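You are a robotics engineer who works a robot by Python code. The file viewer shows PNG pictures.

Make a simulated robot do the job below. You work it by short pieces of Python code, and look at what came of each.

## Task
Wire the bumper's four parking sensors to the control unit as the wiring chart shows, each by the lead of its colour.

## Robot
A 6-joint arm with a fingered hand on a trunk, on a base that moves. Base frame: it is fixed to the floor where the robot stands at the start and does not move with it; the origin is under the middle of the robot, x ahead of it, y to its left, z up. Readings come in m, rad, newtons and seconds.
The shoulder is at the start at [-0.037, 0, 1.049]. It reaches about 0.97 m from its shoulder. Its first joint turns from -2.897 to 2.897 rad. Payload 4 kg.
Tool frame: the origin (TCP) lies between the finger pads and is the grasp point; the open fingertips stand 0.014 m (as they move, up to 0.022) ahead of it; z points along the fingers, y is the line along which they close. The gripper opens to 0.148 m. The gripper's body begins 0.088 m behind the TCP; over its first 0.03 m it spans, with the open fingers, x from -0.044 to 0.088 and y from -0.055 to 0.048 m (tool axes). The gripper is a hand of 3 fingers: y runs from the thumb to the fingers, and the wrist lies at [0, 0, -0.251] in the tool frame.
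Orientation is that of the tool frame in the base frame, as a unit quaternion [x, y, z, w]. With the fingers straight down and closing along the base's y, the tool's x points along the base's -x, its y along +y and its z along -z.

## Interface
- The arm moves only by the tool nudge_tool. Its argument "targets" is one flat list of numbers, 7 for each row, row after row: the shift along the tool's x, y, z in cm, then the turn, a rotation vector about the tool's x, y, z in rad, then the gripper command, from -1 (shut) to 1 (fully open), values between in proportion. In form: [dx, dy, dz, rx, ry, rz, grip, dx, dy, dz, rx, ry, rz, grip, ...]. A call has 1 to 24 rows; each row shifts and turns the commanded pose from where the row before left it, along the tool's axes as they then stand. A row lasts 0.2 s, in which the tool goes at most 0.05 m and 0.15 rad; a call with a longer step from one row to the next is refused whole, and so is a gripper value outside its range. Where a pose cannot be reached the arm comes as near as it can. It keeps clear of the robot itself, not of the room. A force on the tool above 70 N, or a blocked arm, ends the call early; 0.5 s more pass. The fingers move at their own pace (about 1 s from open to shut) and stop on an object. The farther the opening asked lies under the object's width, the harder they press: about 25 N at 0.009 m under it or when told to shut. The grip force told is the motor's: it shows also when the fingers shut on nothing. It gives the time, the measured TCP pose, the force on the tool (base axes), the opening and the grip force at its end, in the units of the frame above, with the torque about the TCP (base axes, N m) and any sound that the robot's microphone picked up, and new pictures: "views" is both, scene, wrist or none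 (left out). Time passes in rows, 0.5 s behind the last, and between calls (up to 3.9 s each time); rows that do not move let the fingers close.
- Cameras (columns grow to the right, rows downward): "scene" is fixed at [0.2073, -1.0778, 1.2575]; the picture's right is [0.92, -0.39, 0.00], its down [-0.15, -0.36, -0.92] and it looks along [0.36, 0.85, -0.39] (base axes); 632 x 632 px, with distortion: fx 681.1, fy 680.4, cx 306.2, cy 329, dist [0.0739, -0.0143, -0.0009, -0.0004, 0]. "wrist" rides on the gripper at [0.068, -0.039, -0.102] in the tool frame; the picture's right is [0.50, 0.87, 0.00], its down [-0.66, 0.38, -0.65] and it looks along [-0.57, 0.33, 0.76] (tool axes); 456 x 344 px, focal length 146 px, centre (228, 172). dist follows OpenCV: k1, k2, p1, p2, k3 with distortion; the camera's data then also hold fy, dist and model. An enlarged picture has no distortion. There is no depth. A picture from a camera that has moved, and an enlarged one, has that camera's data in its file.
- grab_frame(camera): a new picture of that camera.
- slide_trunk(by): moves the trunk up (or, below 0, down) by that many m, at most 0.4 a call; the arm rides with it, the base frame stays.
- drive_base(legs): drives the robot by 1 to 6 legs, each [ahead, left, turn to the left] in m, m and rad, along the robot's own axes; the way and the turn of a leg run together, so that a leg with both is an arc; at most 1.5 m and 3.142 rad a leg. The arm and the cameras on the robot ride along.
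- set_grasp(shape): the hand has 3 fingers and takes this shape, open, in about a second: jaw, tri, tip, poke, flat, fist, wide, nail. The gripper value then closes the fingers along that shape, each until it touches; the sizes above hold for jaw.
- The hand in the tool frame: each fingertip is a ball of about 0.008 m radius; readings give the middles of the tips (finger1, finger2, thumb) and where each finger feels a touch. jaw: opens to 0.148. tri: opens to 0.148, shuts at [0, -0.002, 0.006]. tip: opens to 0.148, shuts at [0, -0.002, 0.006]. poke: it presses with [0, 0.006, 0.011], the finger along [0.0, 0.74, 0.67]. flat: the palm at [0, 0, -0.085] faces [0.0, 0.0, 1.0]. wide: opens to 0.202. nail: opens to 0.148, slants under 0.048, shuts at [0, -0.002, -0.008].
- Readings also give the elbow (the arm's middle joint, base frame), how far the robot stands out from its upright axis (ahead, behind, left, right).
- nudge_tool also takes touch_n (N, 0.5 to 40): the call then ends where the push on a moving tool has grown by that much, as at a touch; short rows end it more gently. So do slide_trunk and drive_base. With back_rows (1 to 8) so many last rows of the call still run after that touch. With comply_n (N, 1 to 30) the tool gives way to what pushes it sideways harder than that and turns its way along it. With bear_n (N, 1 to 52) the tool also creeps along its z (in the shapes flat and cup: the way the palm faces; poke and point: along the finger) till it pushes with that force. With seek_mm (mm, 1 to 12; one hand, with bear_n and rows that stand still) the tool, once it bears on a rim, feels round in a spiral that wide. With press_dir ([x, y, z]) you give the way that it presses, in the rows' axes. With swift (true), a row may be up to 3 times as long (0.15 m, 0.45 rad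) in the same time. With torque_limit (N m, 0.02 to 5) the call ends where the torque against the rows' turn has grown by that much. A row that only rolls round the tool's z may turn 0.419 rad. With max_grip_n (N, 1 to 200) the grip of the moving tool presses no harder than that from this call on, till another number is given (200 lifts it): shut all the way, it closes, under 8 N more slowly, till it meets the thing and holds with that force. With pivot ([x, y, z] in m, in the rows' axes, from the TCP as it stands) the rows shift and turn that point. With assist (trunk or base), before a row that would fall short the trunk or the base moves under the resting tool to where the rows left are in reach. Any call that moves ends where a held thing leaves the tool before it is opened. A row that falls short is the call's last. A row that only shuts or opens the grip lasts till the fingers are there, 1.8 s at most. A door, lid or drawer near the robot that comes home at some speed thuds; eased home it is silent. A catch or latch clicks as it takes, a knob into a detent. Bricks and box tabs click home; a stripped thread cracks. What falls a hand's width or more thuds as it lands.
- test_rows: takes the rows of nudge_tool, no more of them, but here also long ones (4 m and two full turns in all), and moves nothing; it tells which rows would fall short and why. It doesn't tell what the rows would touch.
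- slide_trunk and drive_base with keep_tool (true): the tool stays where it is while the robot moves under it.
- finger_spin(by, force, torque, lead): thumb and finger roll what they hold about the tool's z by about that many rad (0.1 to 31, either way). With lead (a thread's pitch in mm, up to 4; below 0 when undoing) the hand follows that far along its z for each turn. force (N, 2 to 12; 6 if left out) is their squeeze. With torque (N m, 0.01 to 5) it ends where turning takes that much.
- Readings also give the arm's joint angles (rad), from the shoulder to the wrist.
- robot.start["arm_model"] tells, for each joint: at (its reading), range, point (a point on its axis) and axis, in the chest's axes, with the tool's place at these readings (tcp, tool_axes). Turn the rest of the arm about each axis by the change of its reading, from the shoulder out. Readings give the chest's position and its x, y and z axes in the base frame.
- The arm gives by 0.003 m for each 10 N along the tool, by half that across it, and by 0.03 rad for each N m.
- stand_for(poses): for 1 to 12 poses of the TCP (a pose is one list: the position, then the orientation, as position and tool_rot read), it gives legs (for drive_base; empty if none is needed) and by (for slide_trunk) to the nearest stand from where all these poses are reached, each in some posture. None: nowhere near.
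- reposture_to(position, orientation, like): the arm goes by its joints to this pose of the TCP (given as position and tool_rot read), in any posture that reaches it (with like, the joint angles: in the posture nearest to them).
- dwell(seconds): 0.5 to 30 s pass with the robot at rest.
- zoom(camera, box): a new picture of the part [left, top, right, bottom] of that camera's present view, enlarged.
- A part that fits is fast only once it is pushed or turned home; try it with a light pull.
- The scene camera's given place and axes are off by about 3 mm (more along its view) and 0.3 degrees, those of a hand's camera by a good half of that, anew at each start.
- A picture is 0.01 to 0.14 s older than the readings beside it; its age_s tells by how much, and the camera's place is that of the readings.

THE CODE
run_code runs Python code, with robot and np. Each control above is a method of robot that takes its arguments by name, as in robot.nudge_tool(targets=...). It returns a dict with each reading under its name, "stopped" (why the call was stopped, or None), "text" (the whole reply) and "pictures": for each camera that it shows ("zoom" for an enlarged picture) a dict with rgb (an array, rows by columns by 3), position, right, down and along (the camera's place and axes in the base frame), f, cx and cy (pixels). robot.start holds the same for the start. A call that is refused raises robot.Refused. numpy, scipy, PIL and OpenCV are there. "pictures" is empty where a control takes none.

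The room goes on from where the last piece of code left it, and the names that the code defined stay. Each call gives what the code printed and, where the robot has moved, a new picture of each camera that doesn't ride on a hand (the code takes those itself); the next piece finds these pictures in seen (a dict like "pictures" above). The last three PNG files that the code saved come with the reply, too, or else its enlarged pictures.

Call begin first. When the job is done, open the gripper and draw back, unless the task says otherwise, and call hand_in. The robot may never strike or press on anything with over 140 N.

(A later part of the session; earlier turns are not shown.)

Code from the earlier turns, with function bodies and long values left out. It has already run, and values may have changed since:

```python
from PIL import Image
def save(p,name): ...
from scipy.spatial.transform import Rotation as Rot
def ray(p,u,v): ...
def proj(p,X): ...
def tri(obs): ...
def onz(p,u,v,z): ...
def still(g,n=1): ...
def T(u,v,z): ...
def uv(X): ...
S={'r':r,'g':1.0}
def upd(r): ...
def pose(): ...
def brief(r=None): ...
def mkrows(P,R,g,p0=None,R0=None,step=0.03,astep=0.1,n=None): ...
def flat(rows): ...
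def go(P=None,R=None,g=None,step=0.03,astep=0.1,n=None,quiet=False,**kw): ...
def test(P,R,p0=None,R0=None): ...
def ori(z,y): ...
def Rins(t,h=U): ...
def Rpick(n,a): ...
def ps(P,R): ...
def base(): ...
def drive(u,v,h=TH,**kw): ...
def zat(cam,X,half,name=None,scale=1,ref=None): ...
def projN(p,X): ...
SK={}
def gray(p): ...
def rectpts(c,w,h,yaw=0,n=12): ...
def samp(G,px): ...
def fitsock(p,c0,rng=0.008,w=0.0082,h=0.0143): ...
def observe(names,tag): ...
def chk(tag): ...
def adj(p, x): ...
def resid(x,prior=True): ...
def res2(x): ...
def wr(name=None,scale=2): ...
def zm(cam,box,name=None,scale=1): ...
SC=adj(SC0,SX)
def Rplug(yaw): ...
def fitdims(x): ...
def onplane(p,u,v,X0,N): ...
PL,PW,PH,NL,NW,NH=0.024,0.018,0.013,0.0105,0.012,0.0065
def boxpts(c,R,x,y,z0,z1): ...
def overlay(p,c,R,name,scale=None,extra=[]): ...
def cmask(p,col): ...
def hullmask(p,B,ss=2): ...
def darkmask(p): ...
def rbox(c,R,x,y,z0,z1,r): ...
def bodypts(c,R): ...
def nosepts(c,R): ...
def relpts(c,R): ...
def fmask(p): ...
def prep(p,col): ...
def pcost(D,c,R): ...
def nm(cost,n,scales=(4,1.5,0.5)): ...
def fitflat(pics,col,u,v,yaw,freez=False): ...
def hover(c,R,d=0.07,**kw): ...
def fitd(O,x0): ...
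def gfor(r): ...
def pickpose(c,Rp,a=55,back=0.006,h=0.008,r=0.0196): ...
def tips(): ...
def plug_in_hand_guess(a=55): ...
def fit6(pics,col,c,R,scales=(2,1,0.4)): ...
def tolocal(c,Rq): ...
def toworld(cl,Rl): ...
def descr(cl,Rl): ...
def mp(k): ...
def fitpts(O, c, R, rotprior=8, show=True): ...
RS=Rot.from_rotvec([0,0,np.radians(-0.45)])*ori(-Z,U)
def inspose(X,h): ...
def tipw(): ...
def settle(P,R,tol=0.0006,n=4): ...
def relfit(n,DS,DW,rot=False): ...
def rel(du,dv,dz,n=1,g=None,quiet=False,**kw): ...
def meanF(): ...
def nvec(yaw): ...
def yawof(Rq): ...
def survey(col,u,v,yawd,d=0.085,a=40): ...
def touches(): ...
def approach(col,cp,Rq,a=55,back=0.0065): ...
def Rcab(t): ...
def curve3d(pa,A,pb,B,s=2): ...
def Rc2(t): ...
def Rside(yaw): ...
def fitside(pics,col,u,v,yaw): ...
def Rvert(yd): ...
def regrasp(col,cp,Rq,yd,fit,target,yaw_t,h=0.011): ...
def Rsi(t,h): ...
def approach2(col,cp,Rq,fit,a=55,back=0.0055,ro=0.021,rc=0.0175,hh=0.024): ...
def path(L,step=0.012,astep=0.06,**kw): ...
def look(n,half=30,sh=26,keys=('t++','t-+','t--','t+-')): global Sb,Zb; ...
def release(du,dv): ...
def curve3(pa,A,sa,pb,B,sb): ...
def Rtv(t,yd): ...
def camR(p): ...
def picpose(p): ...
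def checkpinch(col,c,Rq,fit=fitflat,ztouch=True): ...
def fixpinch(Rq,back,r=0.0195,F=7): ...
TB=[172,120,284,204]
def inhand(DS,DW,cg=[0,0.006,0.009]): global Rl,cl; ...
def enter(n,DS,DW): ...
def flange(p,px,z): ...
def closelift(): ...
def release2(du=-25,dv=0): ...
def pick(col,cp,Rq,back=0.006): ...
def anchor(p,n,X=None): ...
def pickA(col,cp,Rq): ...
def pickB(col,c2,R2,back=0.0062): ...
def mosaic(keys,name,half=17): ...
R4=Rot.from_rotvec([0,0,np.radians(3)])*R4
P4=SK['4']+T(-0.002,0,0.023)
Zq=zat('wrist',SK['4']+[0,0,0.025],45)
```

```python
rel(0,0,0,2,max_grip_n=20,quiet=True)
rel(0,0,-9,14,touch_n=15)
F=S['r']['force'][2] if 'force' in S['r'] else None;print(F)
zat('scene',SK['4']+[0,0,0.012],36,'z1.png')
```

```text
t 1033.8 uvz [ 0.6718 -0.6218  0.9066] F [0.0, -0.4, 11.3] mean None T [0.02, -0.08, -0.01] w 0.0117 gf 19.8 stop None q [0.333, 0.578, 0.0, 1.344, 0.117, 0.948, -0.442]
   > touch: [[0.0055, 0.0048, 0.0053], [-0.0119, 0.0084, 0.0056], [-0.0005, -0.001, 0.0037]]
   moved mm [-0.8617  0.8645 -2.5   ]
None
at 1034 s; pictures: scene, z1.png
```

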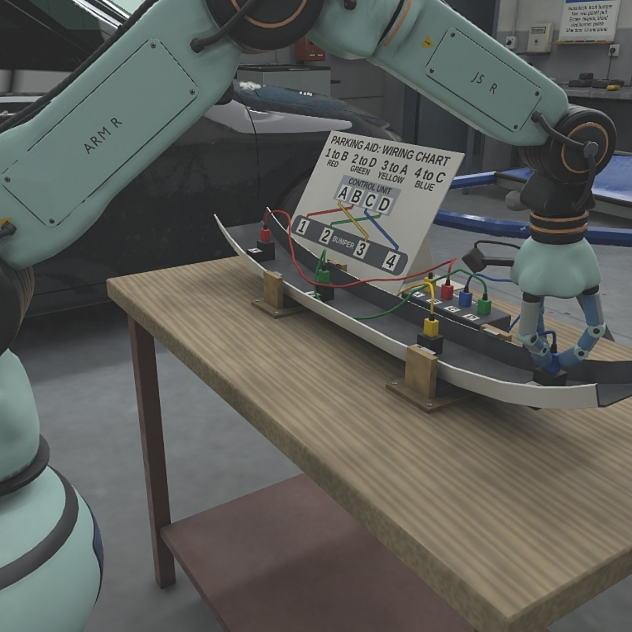

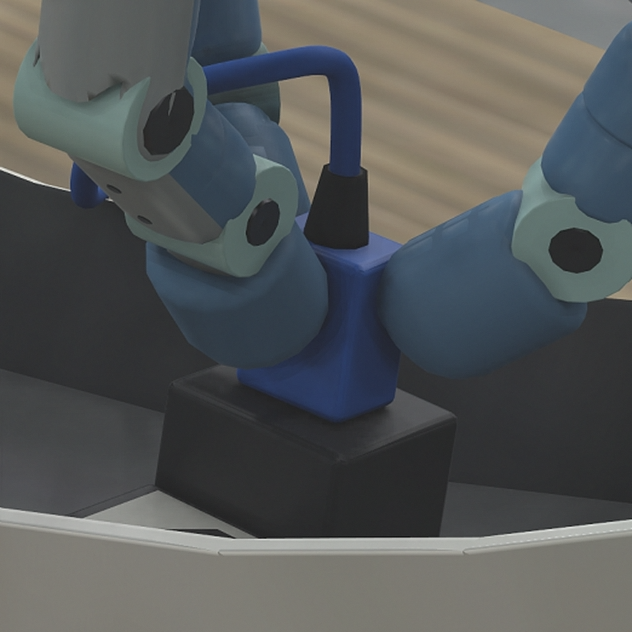

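```python
rel(0,0,-3.5,6,touch_n=7)
rel(0,0,8,3)
rel(0,0,0,4,g=gfor(0.025))
rel(0,0,30,8,touch_n=4)
rel(0,0,70,8,touch_n=4)
ims=[]
for k in '34':
    p=zat('scene',SK[k]+[0,0,0.002],17/np.linalg.norm(SK[k]-SC['position']))
    ims.append((255*(np.clip(p['rgb']/150.,0,1))**0.7).astype(np.uint8))
Image.fromarray(np.hstack(ims)).save('z0.png')
```

```text
t 1035.4 uvz [ 0.6721 -0.6222  0.9069] F [-2.3, 1.4, 4.9] mean None T [0.02, -0.03, 0.0] w 0.0117 gf 20.3 stop stopped in row 6: the force on the tool changed by as much as was asked; the commanded pose now lies on the row's line, as far along as the tool got q [0.333, 0.581, 0.0, 1.337, 0.119, 0.958, -0.442]
   > touch: [[0.0058, 0.0043, 0.0052], [-0.0122, 0.0092, 0.0053], [0.0003, -0.001, 0.0045]]
   > stopped in row 6: the force on the tool changed by as much as was asked; the commanded pose now lies on the row's line, as far along as the tool got
   moved mm [ 0.3412 -0.3655  0.3   ]
t 1036.5 uvz [ 0.6723 -0.6208  0.911 ] F [-0.2, 1.0, -7.5] mean None T [0.03, 0.06, 0.0] w 0.0115 gf 20.2 stop None q [0.333, 0.578, 0.0, 1.332, 0.117, 0.969, -0.438]
   > touch: [[0.0064, 0.0053, 0.0048], [-0.0118, 0.0098, 0.0049], [0.0, -0.0013, 0.0048]]
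   moved mm [0.2455 1.3783 4.1   ]
t 1039.5 uvz [ 0.672  -0.6209  0.9088] F [0.8, -0.5, 0.5] mean [-0.26, 0.22, 0.1] T [0.01, 0.01, -0.06] w 0.0338 gf 0.1 stop None q [0.332, 0.579, 0.0, 1.332, 0.115, 0.963, -0.438]
   moved mm [-0.3129 -0.0458 -2.2   ]
t 1041.5 uvz [ 0.6728 -0.6211  0.9439] F [1.0, 0.2, 0.3] mean None T [0.02, -0.02, 0.0] w 0.0337 gf 0.0 stop None q [0.335, 0.543, 0.0, 1.297, 0.112, 1.037, -0.431]
   moved mm [ 0.7701 -0.2387 35.1   ]
t 1044.8 uvz [ 0.6736 -0.6219  1.0152] F [0.4, 0.4, 0.6] mean None T [0.03, -0.01, -0.01] w 0.0337 gf 0.1 stop None q [0.344, 0.49, 0.0, 1.182, 0.105, 1.204, -0.421]
   moved mm [ 0.7808 -0.7485 71.3   ]
at 1045 s; pictures: scene, z0.png
```

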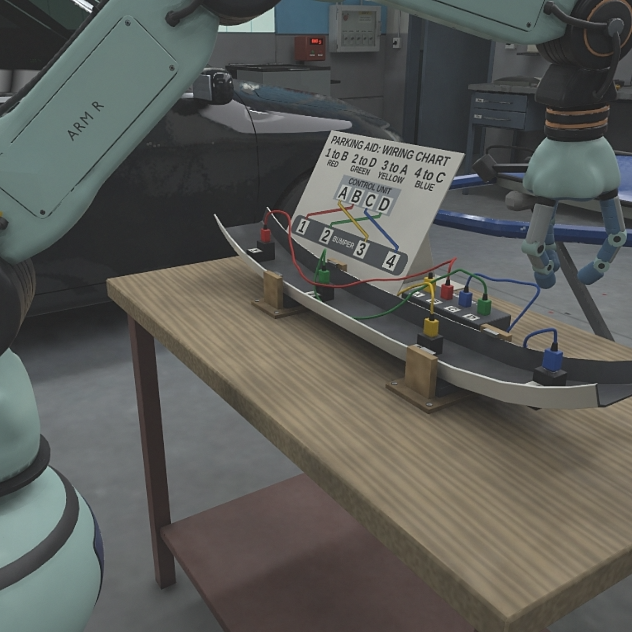

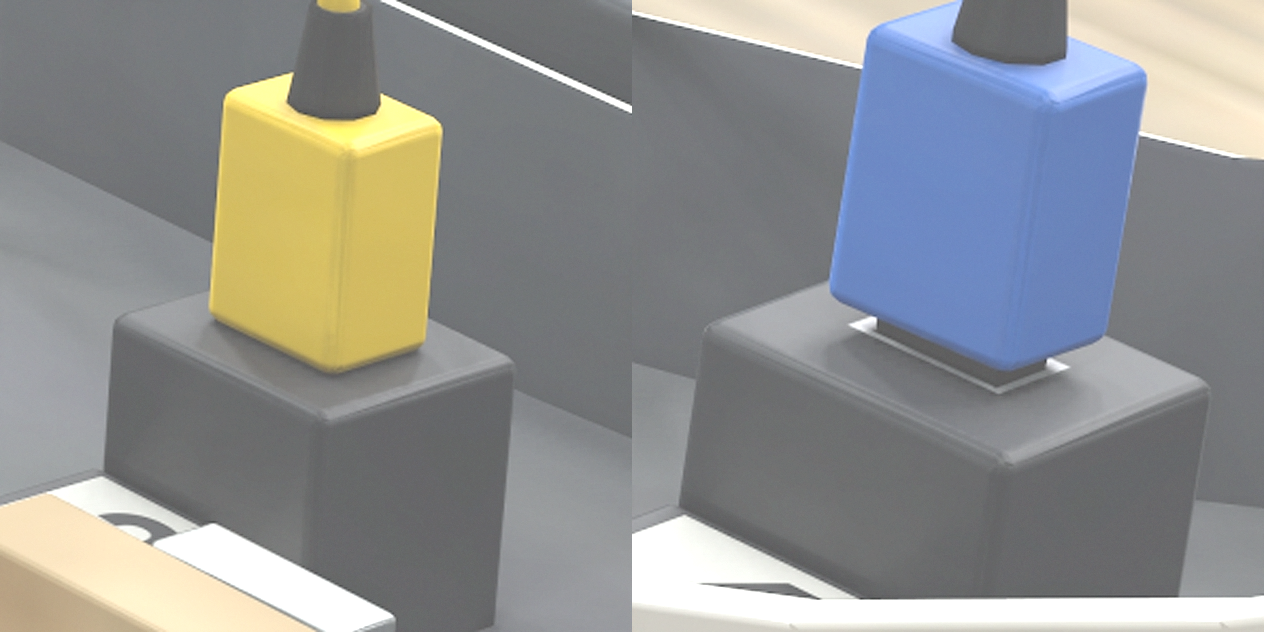

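```python
P4=T(0.6725,-0.6235,0.9125)
go(P4+[0,0,0.02],R4,step=0.005,touch_n=3,quiet=True)
go(P4,R4,step=0.002,touch_n=3)
rel(0,0,0,8,g=-1,max_grip_n=10,comply_n=3);print(S['r']['fingertips'])
rel(0,0,0,2,max_grip_n=20,quiet=True)
r=rel(0,0,-13,18,touch_n=18)
print([k for k in r.keys()])
zat('scene',SK['4']+[0,0,0.012],36,'z1.png')
```

```text
t 1051.1 uvz [ 0.6699 -0.6257  0.913 ] F [-0.5, -0.2, 0.6] mean None T [0.0, 0.02, 0.03] w 0.0337 gf 0.0 stop None q [0.342, 0.579, 0.0, 1.323, 0.12, 0.981, -0.45]
   err mm [-2.2195 -2.5964  0.5   ] deg 0.37
t 1054.2 uvz [ 0.6712 -0.6265  0.9108] F [0.4, -0.6, 0.5] mean [0.14, -0.41, 0.02] T [-0.01, -0.02, -0.02] w 0.0106 gf 10.1 stop None q [0.342, 0.581, 0.0, 1.323, 0.12, 0.979, -0.45]
   > touch: [[0.0105, 0.0084, 0.0048], [-0.0083, 0.0067, 0.0052], [0.0004, 0.0, 0.0049]]
   moved mm [ 1.3715 -0.8538 -2.2   ]
[[0.0156, 0.008, 0.0047], [-0.0127, 0.0064, 0.0051], [0.0002, -0.0055, 0.0048]]
t 1059.2 uvz [ 0.6698 -0.6259  0.9087] F [-2.1, -2.4, 13.8] mean None T [0.03, -0.09, -0.02] w 0.0109 gf 19.9 stop None q [0.34, 0.583, 0.0, 1.335, 0.12, 0.96, -0.45]
   > touch: [[0.0094, 0.0068, 0.0045], [-0.0081, 0.006, 0.005], [0.0004, 0.0001, 0.0041]]
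   moved mm [-1.3082  0.6393 -1.9   ]
['stopped', 'text', 't', 'position', 'tool_rot', 'wrist_force', 'wrist_torque', 'width', 'grasp_force', 'shape', 'fingertips', 'touch', 'joint angles', 'elbow', "joints allow a turn about the tool's z of", 'trunk travel left (down, up)', 'robot x, y, heading', 'stands out', 'chest position', 'chest axes', 'pictures']
at 1059 s; pictures: scene, z1.png
```

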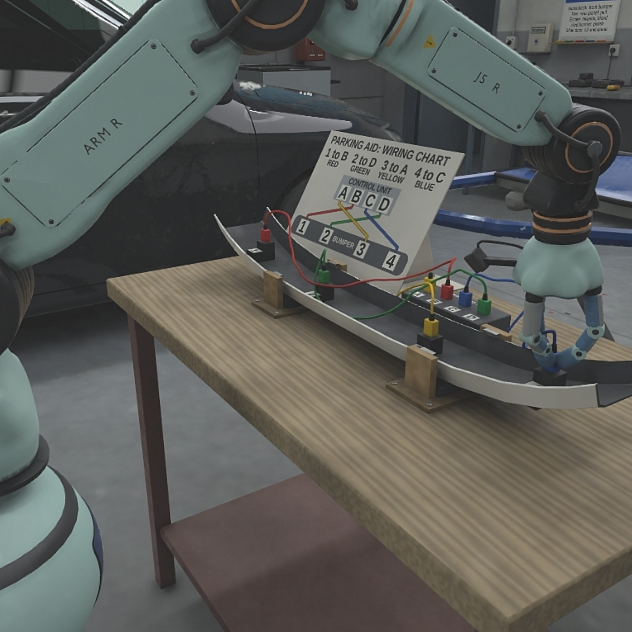

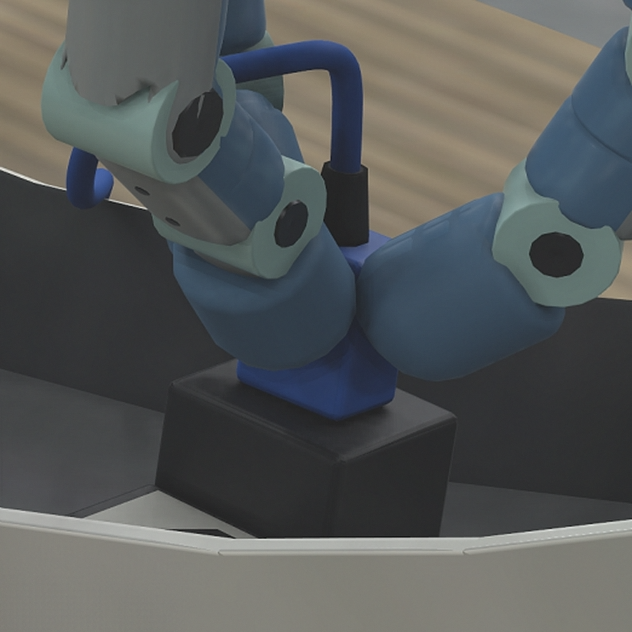

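```python
r=rel(0.5,0.5,-2.5,5);print([l for l in r['text'].split('\n') if 'heard' in l])
for i in range(12):
    if S['r']['wrist_force'][2]<5.5: break
    rel(0,0,1.2,2,quiet=True);print(S['r']['wrist_force'],end=' ')
print()
rel(0,0,0,4,g=gfor(0.025))
rel(0,0,30,8,touch_n=4)
rel(0,0,70,8,touch_n=4)
ims=[]
for k in '34':
    p=zat('scene',SK[k]+[0,0,0.002],17/np.linalg.norm(SK[k]-SC['position']))
    ims.append((255*(np.clip(p['rgb']/150.,0,1))**0.7).astype(np.uint8))
Image.fromarray(np.hstack(ims)).save('z0.png')
```

```text
t 1060.3 uvz [ 0.6697 -0.6264  0.9082] F [-3.0, -1.8, 15.6] mean None T [0.05, -0.06, 0.01] w 0.0114 gf 20.0 stop None q [0.342, 0.585, 0.0, 1.333, 0.122, 0.96, -0.454]
   > touch: [[0.0109, 0.0069, 0.0044], [-0.0078, 0.0064, 0.005], [-0.0006, -0.0004, 0.0041]]
   moved mm [-0.0877 -0.4923 -0.5   ]
[]
[-2.7, -2.5, 15.1] [-4.2, -2.9, 14.9] [-2.6, -3.9, 8.4] [-2.8, -4.3, 10.2] [-2.6, -4.1, 6.1] [-2.1, -3.0, 3.2] 
t 1066.2 uvz [ 0.6707 -0.6263  0.9074] F [0.5, 0.5, -0.3] mean [-0.03, -0.1, 0.43] T [0.0, 0.01, 0.03] w 0.0345 gf 0.0 stop None q [0.342, 0.585, 0.0, 1.33, 0.12, 0.967, -0.452]
   moved mm [ 0.1901 -0.6433 -1.5   ]
t 1068.2 uvz [ 0.6726 -0.6244  0.9349] F [-0.2, -0.8, 0.1] mean None T [-0.05, 0.02, 0.02] w 0.0345 gf 0.1 stop None q [0.342, 0.559, 0.0, 1.295, 0.117, 1.028, -0.443]
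   moved mm [ 1.961   1.8853 27.5   ]
t 1071.4 uvz [ 0.6721 -0.6258  1.0066] F [-0.6, 0.9, -0.9] mean None T [0.0, 0.0, 0.0] w 0.0345 gf 0.1 stop None q [0.351, 0.501, 0.0, 1.187, 0.11, 1.196, -0.433]
   moved mm [-0.5409 -1.3257 71.7   ]
at 1071 s; pictures: scene, z0.png
```

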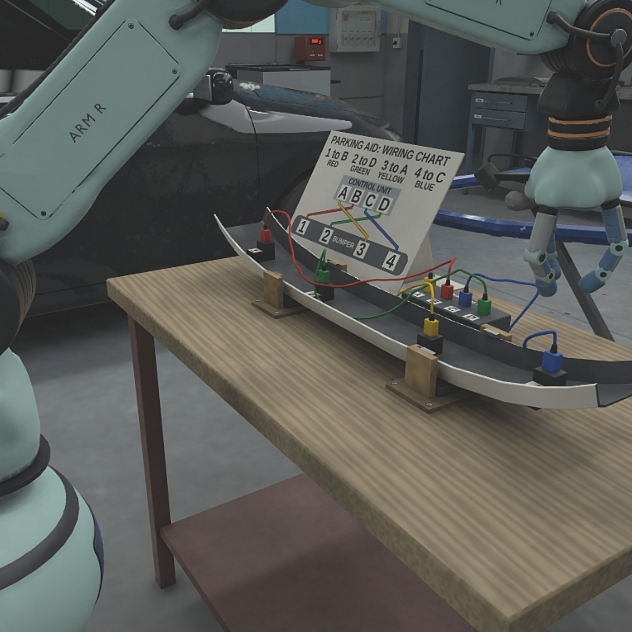

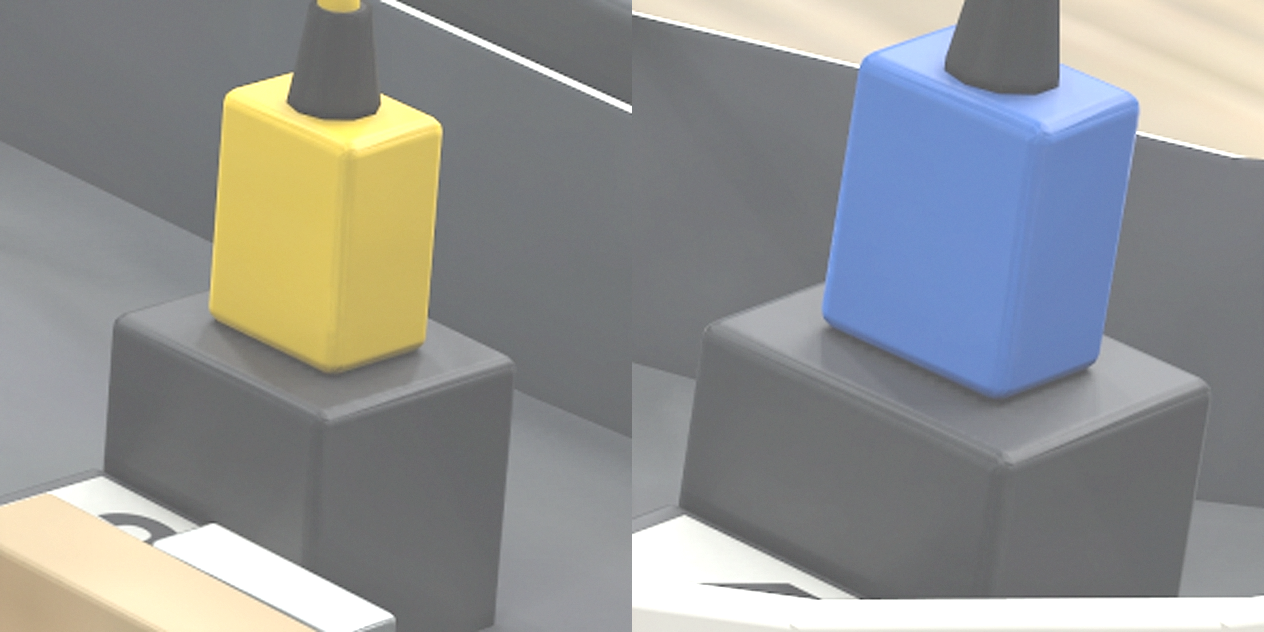

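```python
go(T(0.56,-0.56,1.10),Rins(10),quiet=True)
go(g=1,n=6,quiet=True)
drive(-0.08,-0.25)
upd(robot.dwell(seconds=3))
def mosaic2(keys,name,half=19):
    ims=[]
    for k in keys:
        p=zat('scene',SK[k]+[0,0,0.012],half*1.0/np.linalg.norm(SK[k]-SC['position']))
        q=dict(p);q['rgb']=(255*(p['rgb']/255.)**0.6).astype(np.uint8)
        overlay(q,SK[k]+[0,0,PL/2],RS,'/tmp/o.png');ims.append(np.array(Image.open('/tmp/o.png')))
    Image.fromarray(np.vstack([np.hstack(ims[:2]),np.hstack(ims[2:])])).save(name)
mosaic2('1234','z0.png');mosaic2('ABCD','z1.png')
zm('scene',[200,70,610,480],'z2.png')
```

```text
t 1077.7 uvz [ 0.3745 -0.3769  1.0993] F [0.4, 0.1, 0.2] mean None T [-0.02, 0.02, 0.01] w 0.1481 gf 0.1 stop None q [0.319, 0.044, 0.0, 1.635, 0.12, 1.126, -0.349]
base [-0.0761 -0.2463] 10.14135297381557
at 1081 s; pictures: scene, o.png, z1.png, z2.png
```

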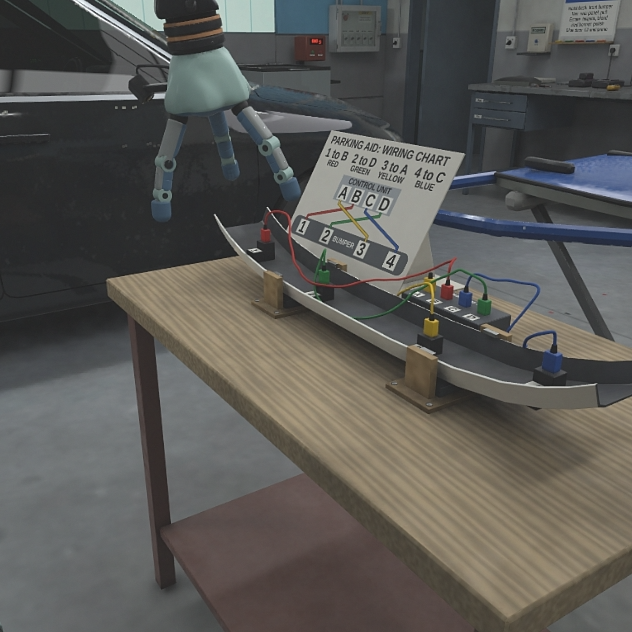

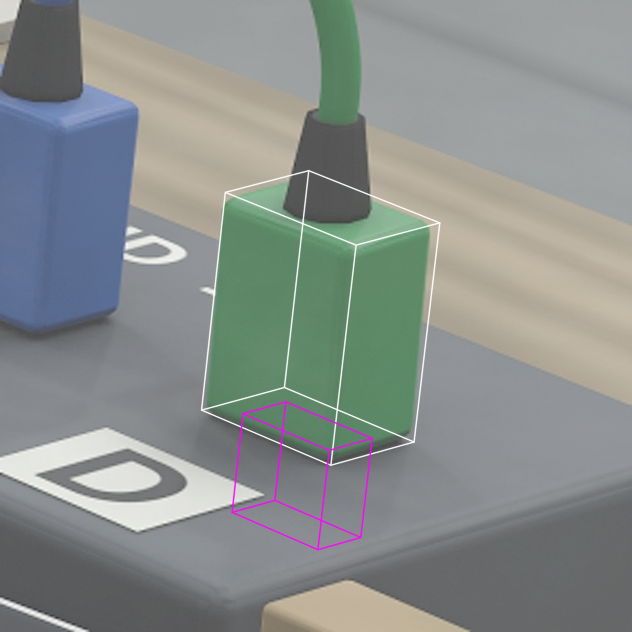

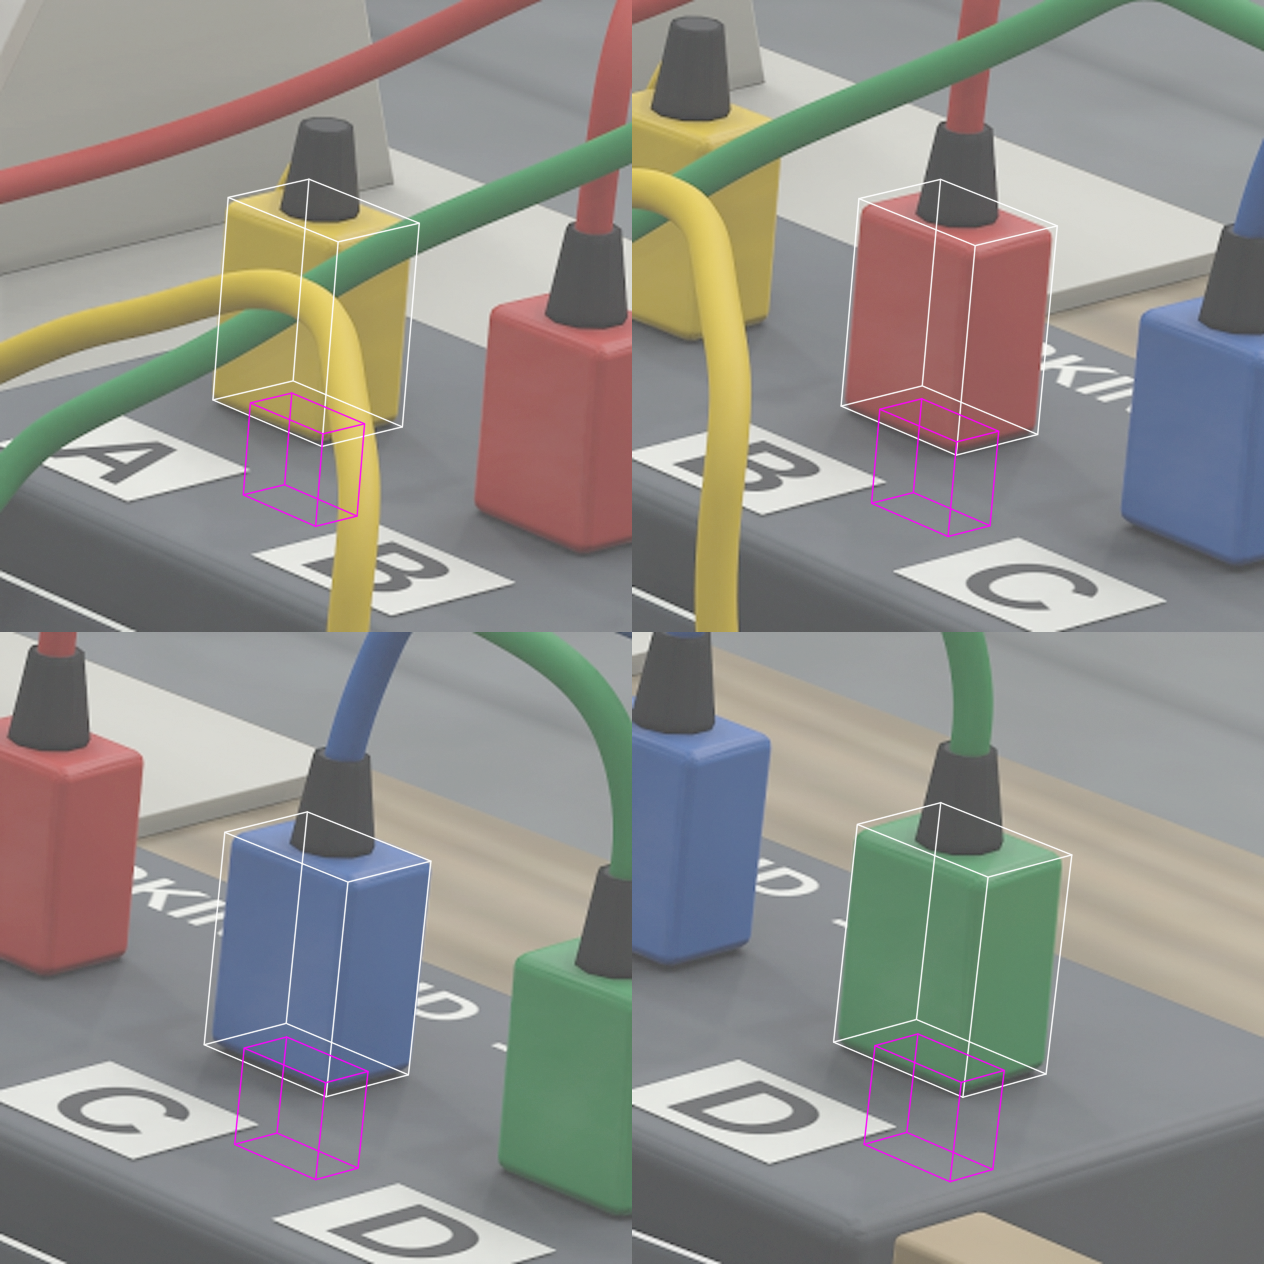

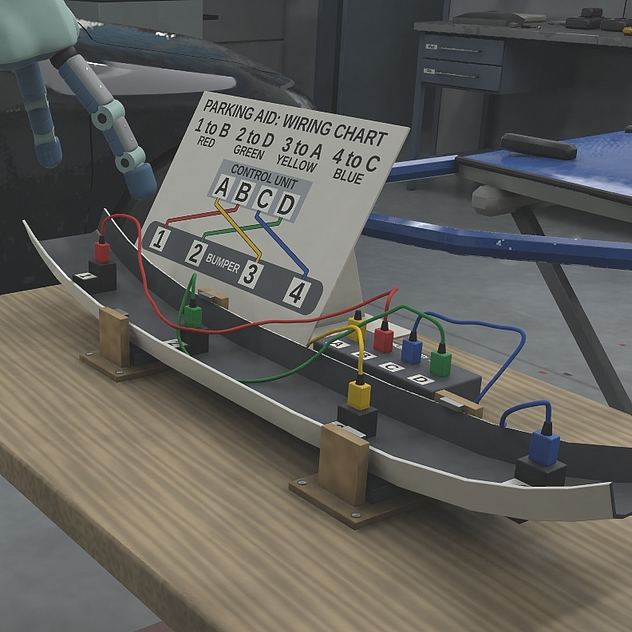

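View z0.png

```text
The path z0.png is not an absolute path, it should start with `/`. Maybe you meant /z0.png?
```

```python
Image.open('z0.png').save('z4.png');brief()
```

```text
t 1080.7 uvz [ 0.3745 -0.3769  1.0991] F [-0.4, -0.3, -0.3] mean [-0.02, -0.02, -0.05] T [0.01, 0.01, 0.02] w 0.1481 gf 0.0 stop None q [0.319, 0.044, 0.0, 1.635, 0.12, 1.126, -0.349]
at 1081 s; pictures: z4.png
```

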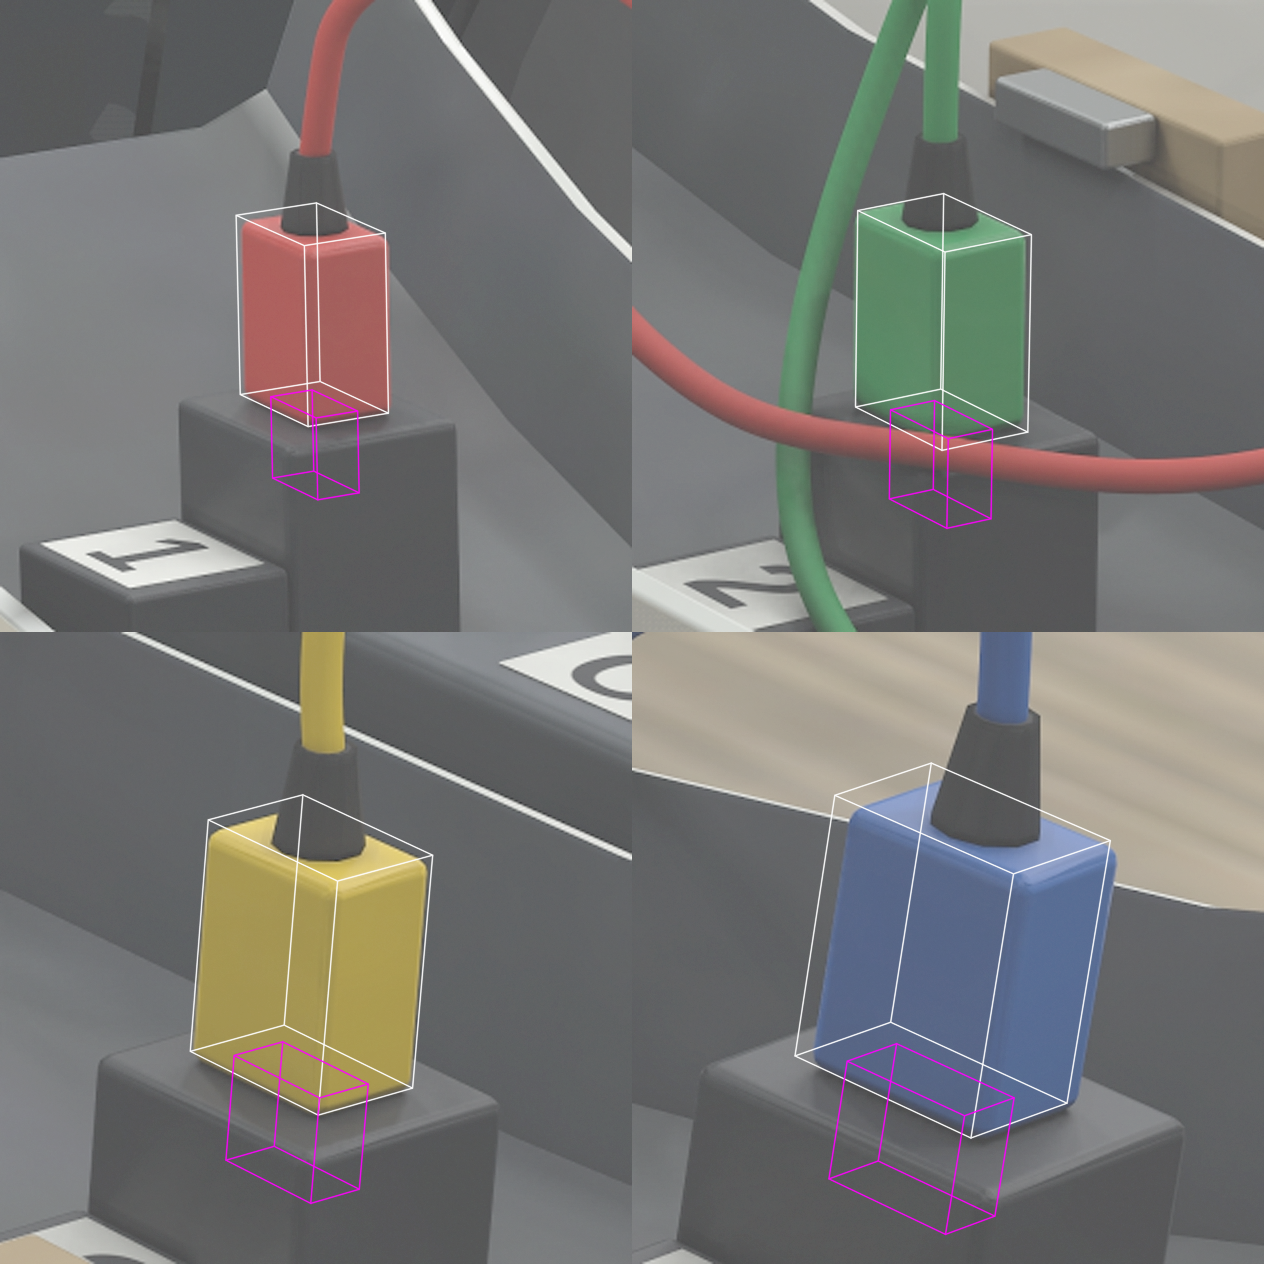

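Request:
hand_in()

```text
Handed in.
```

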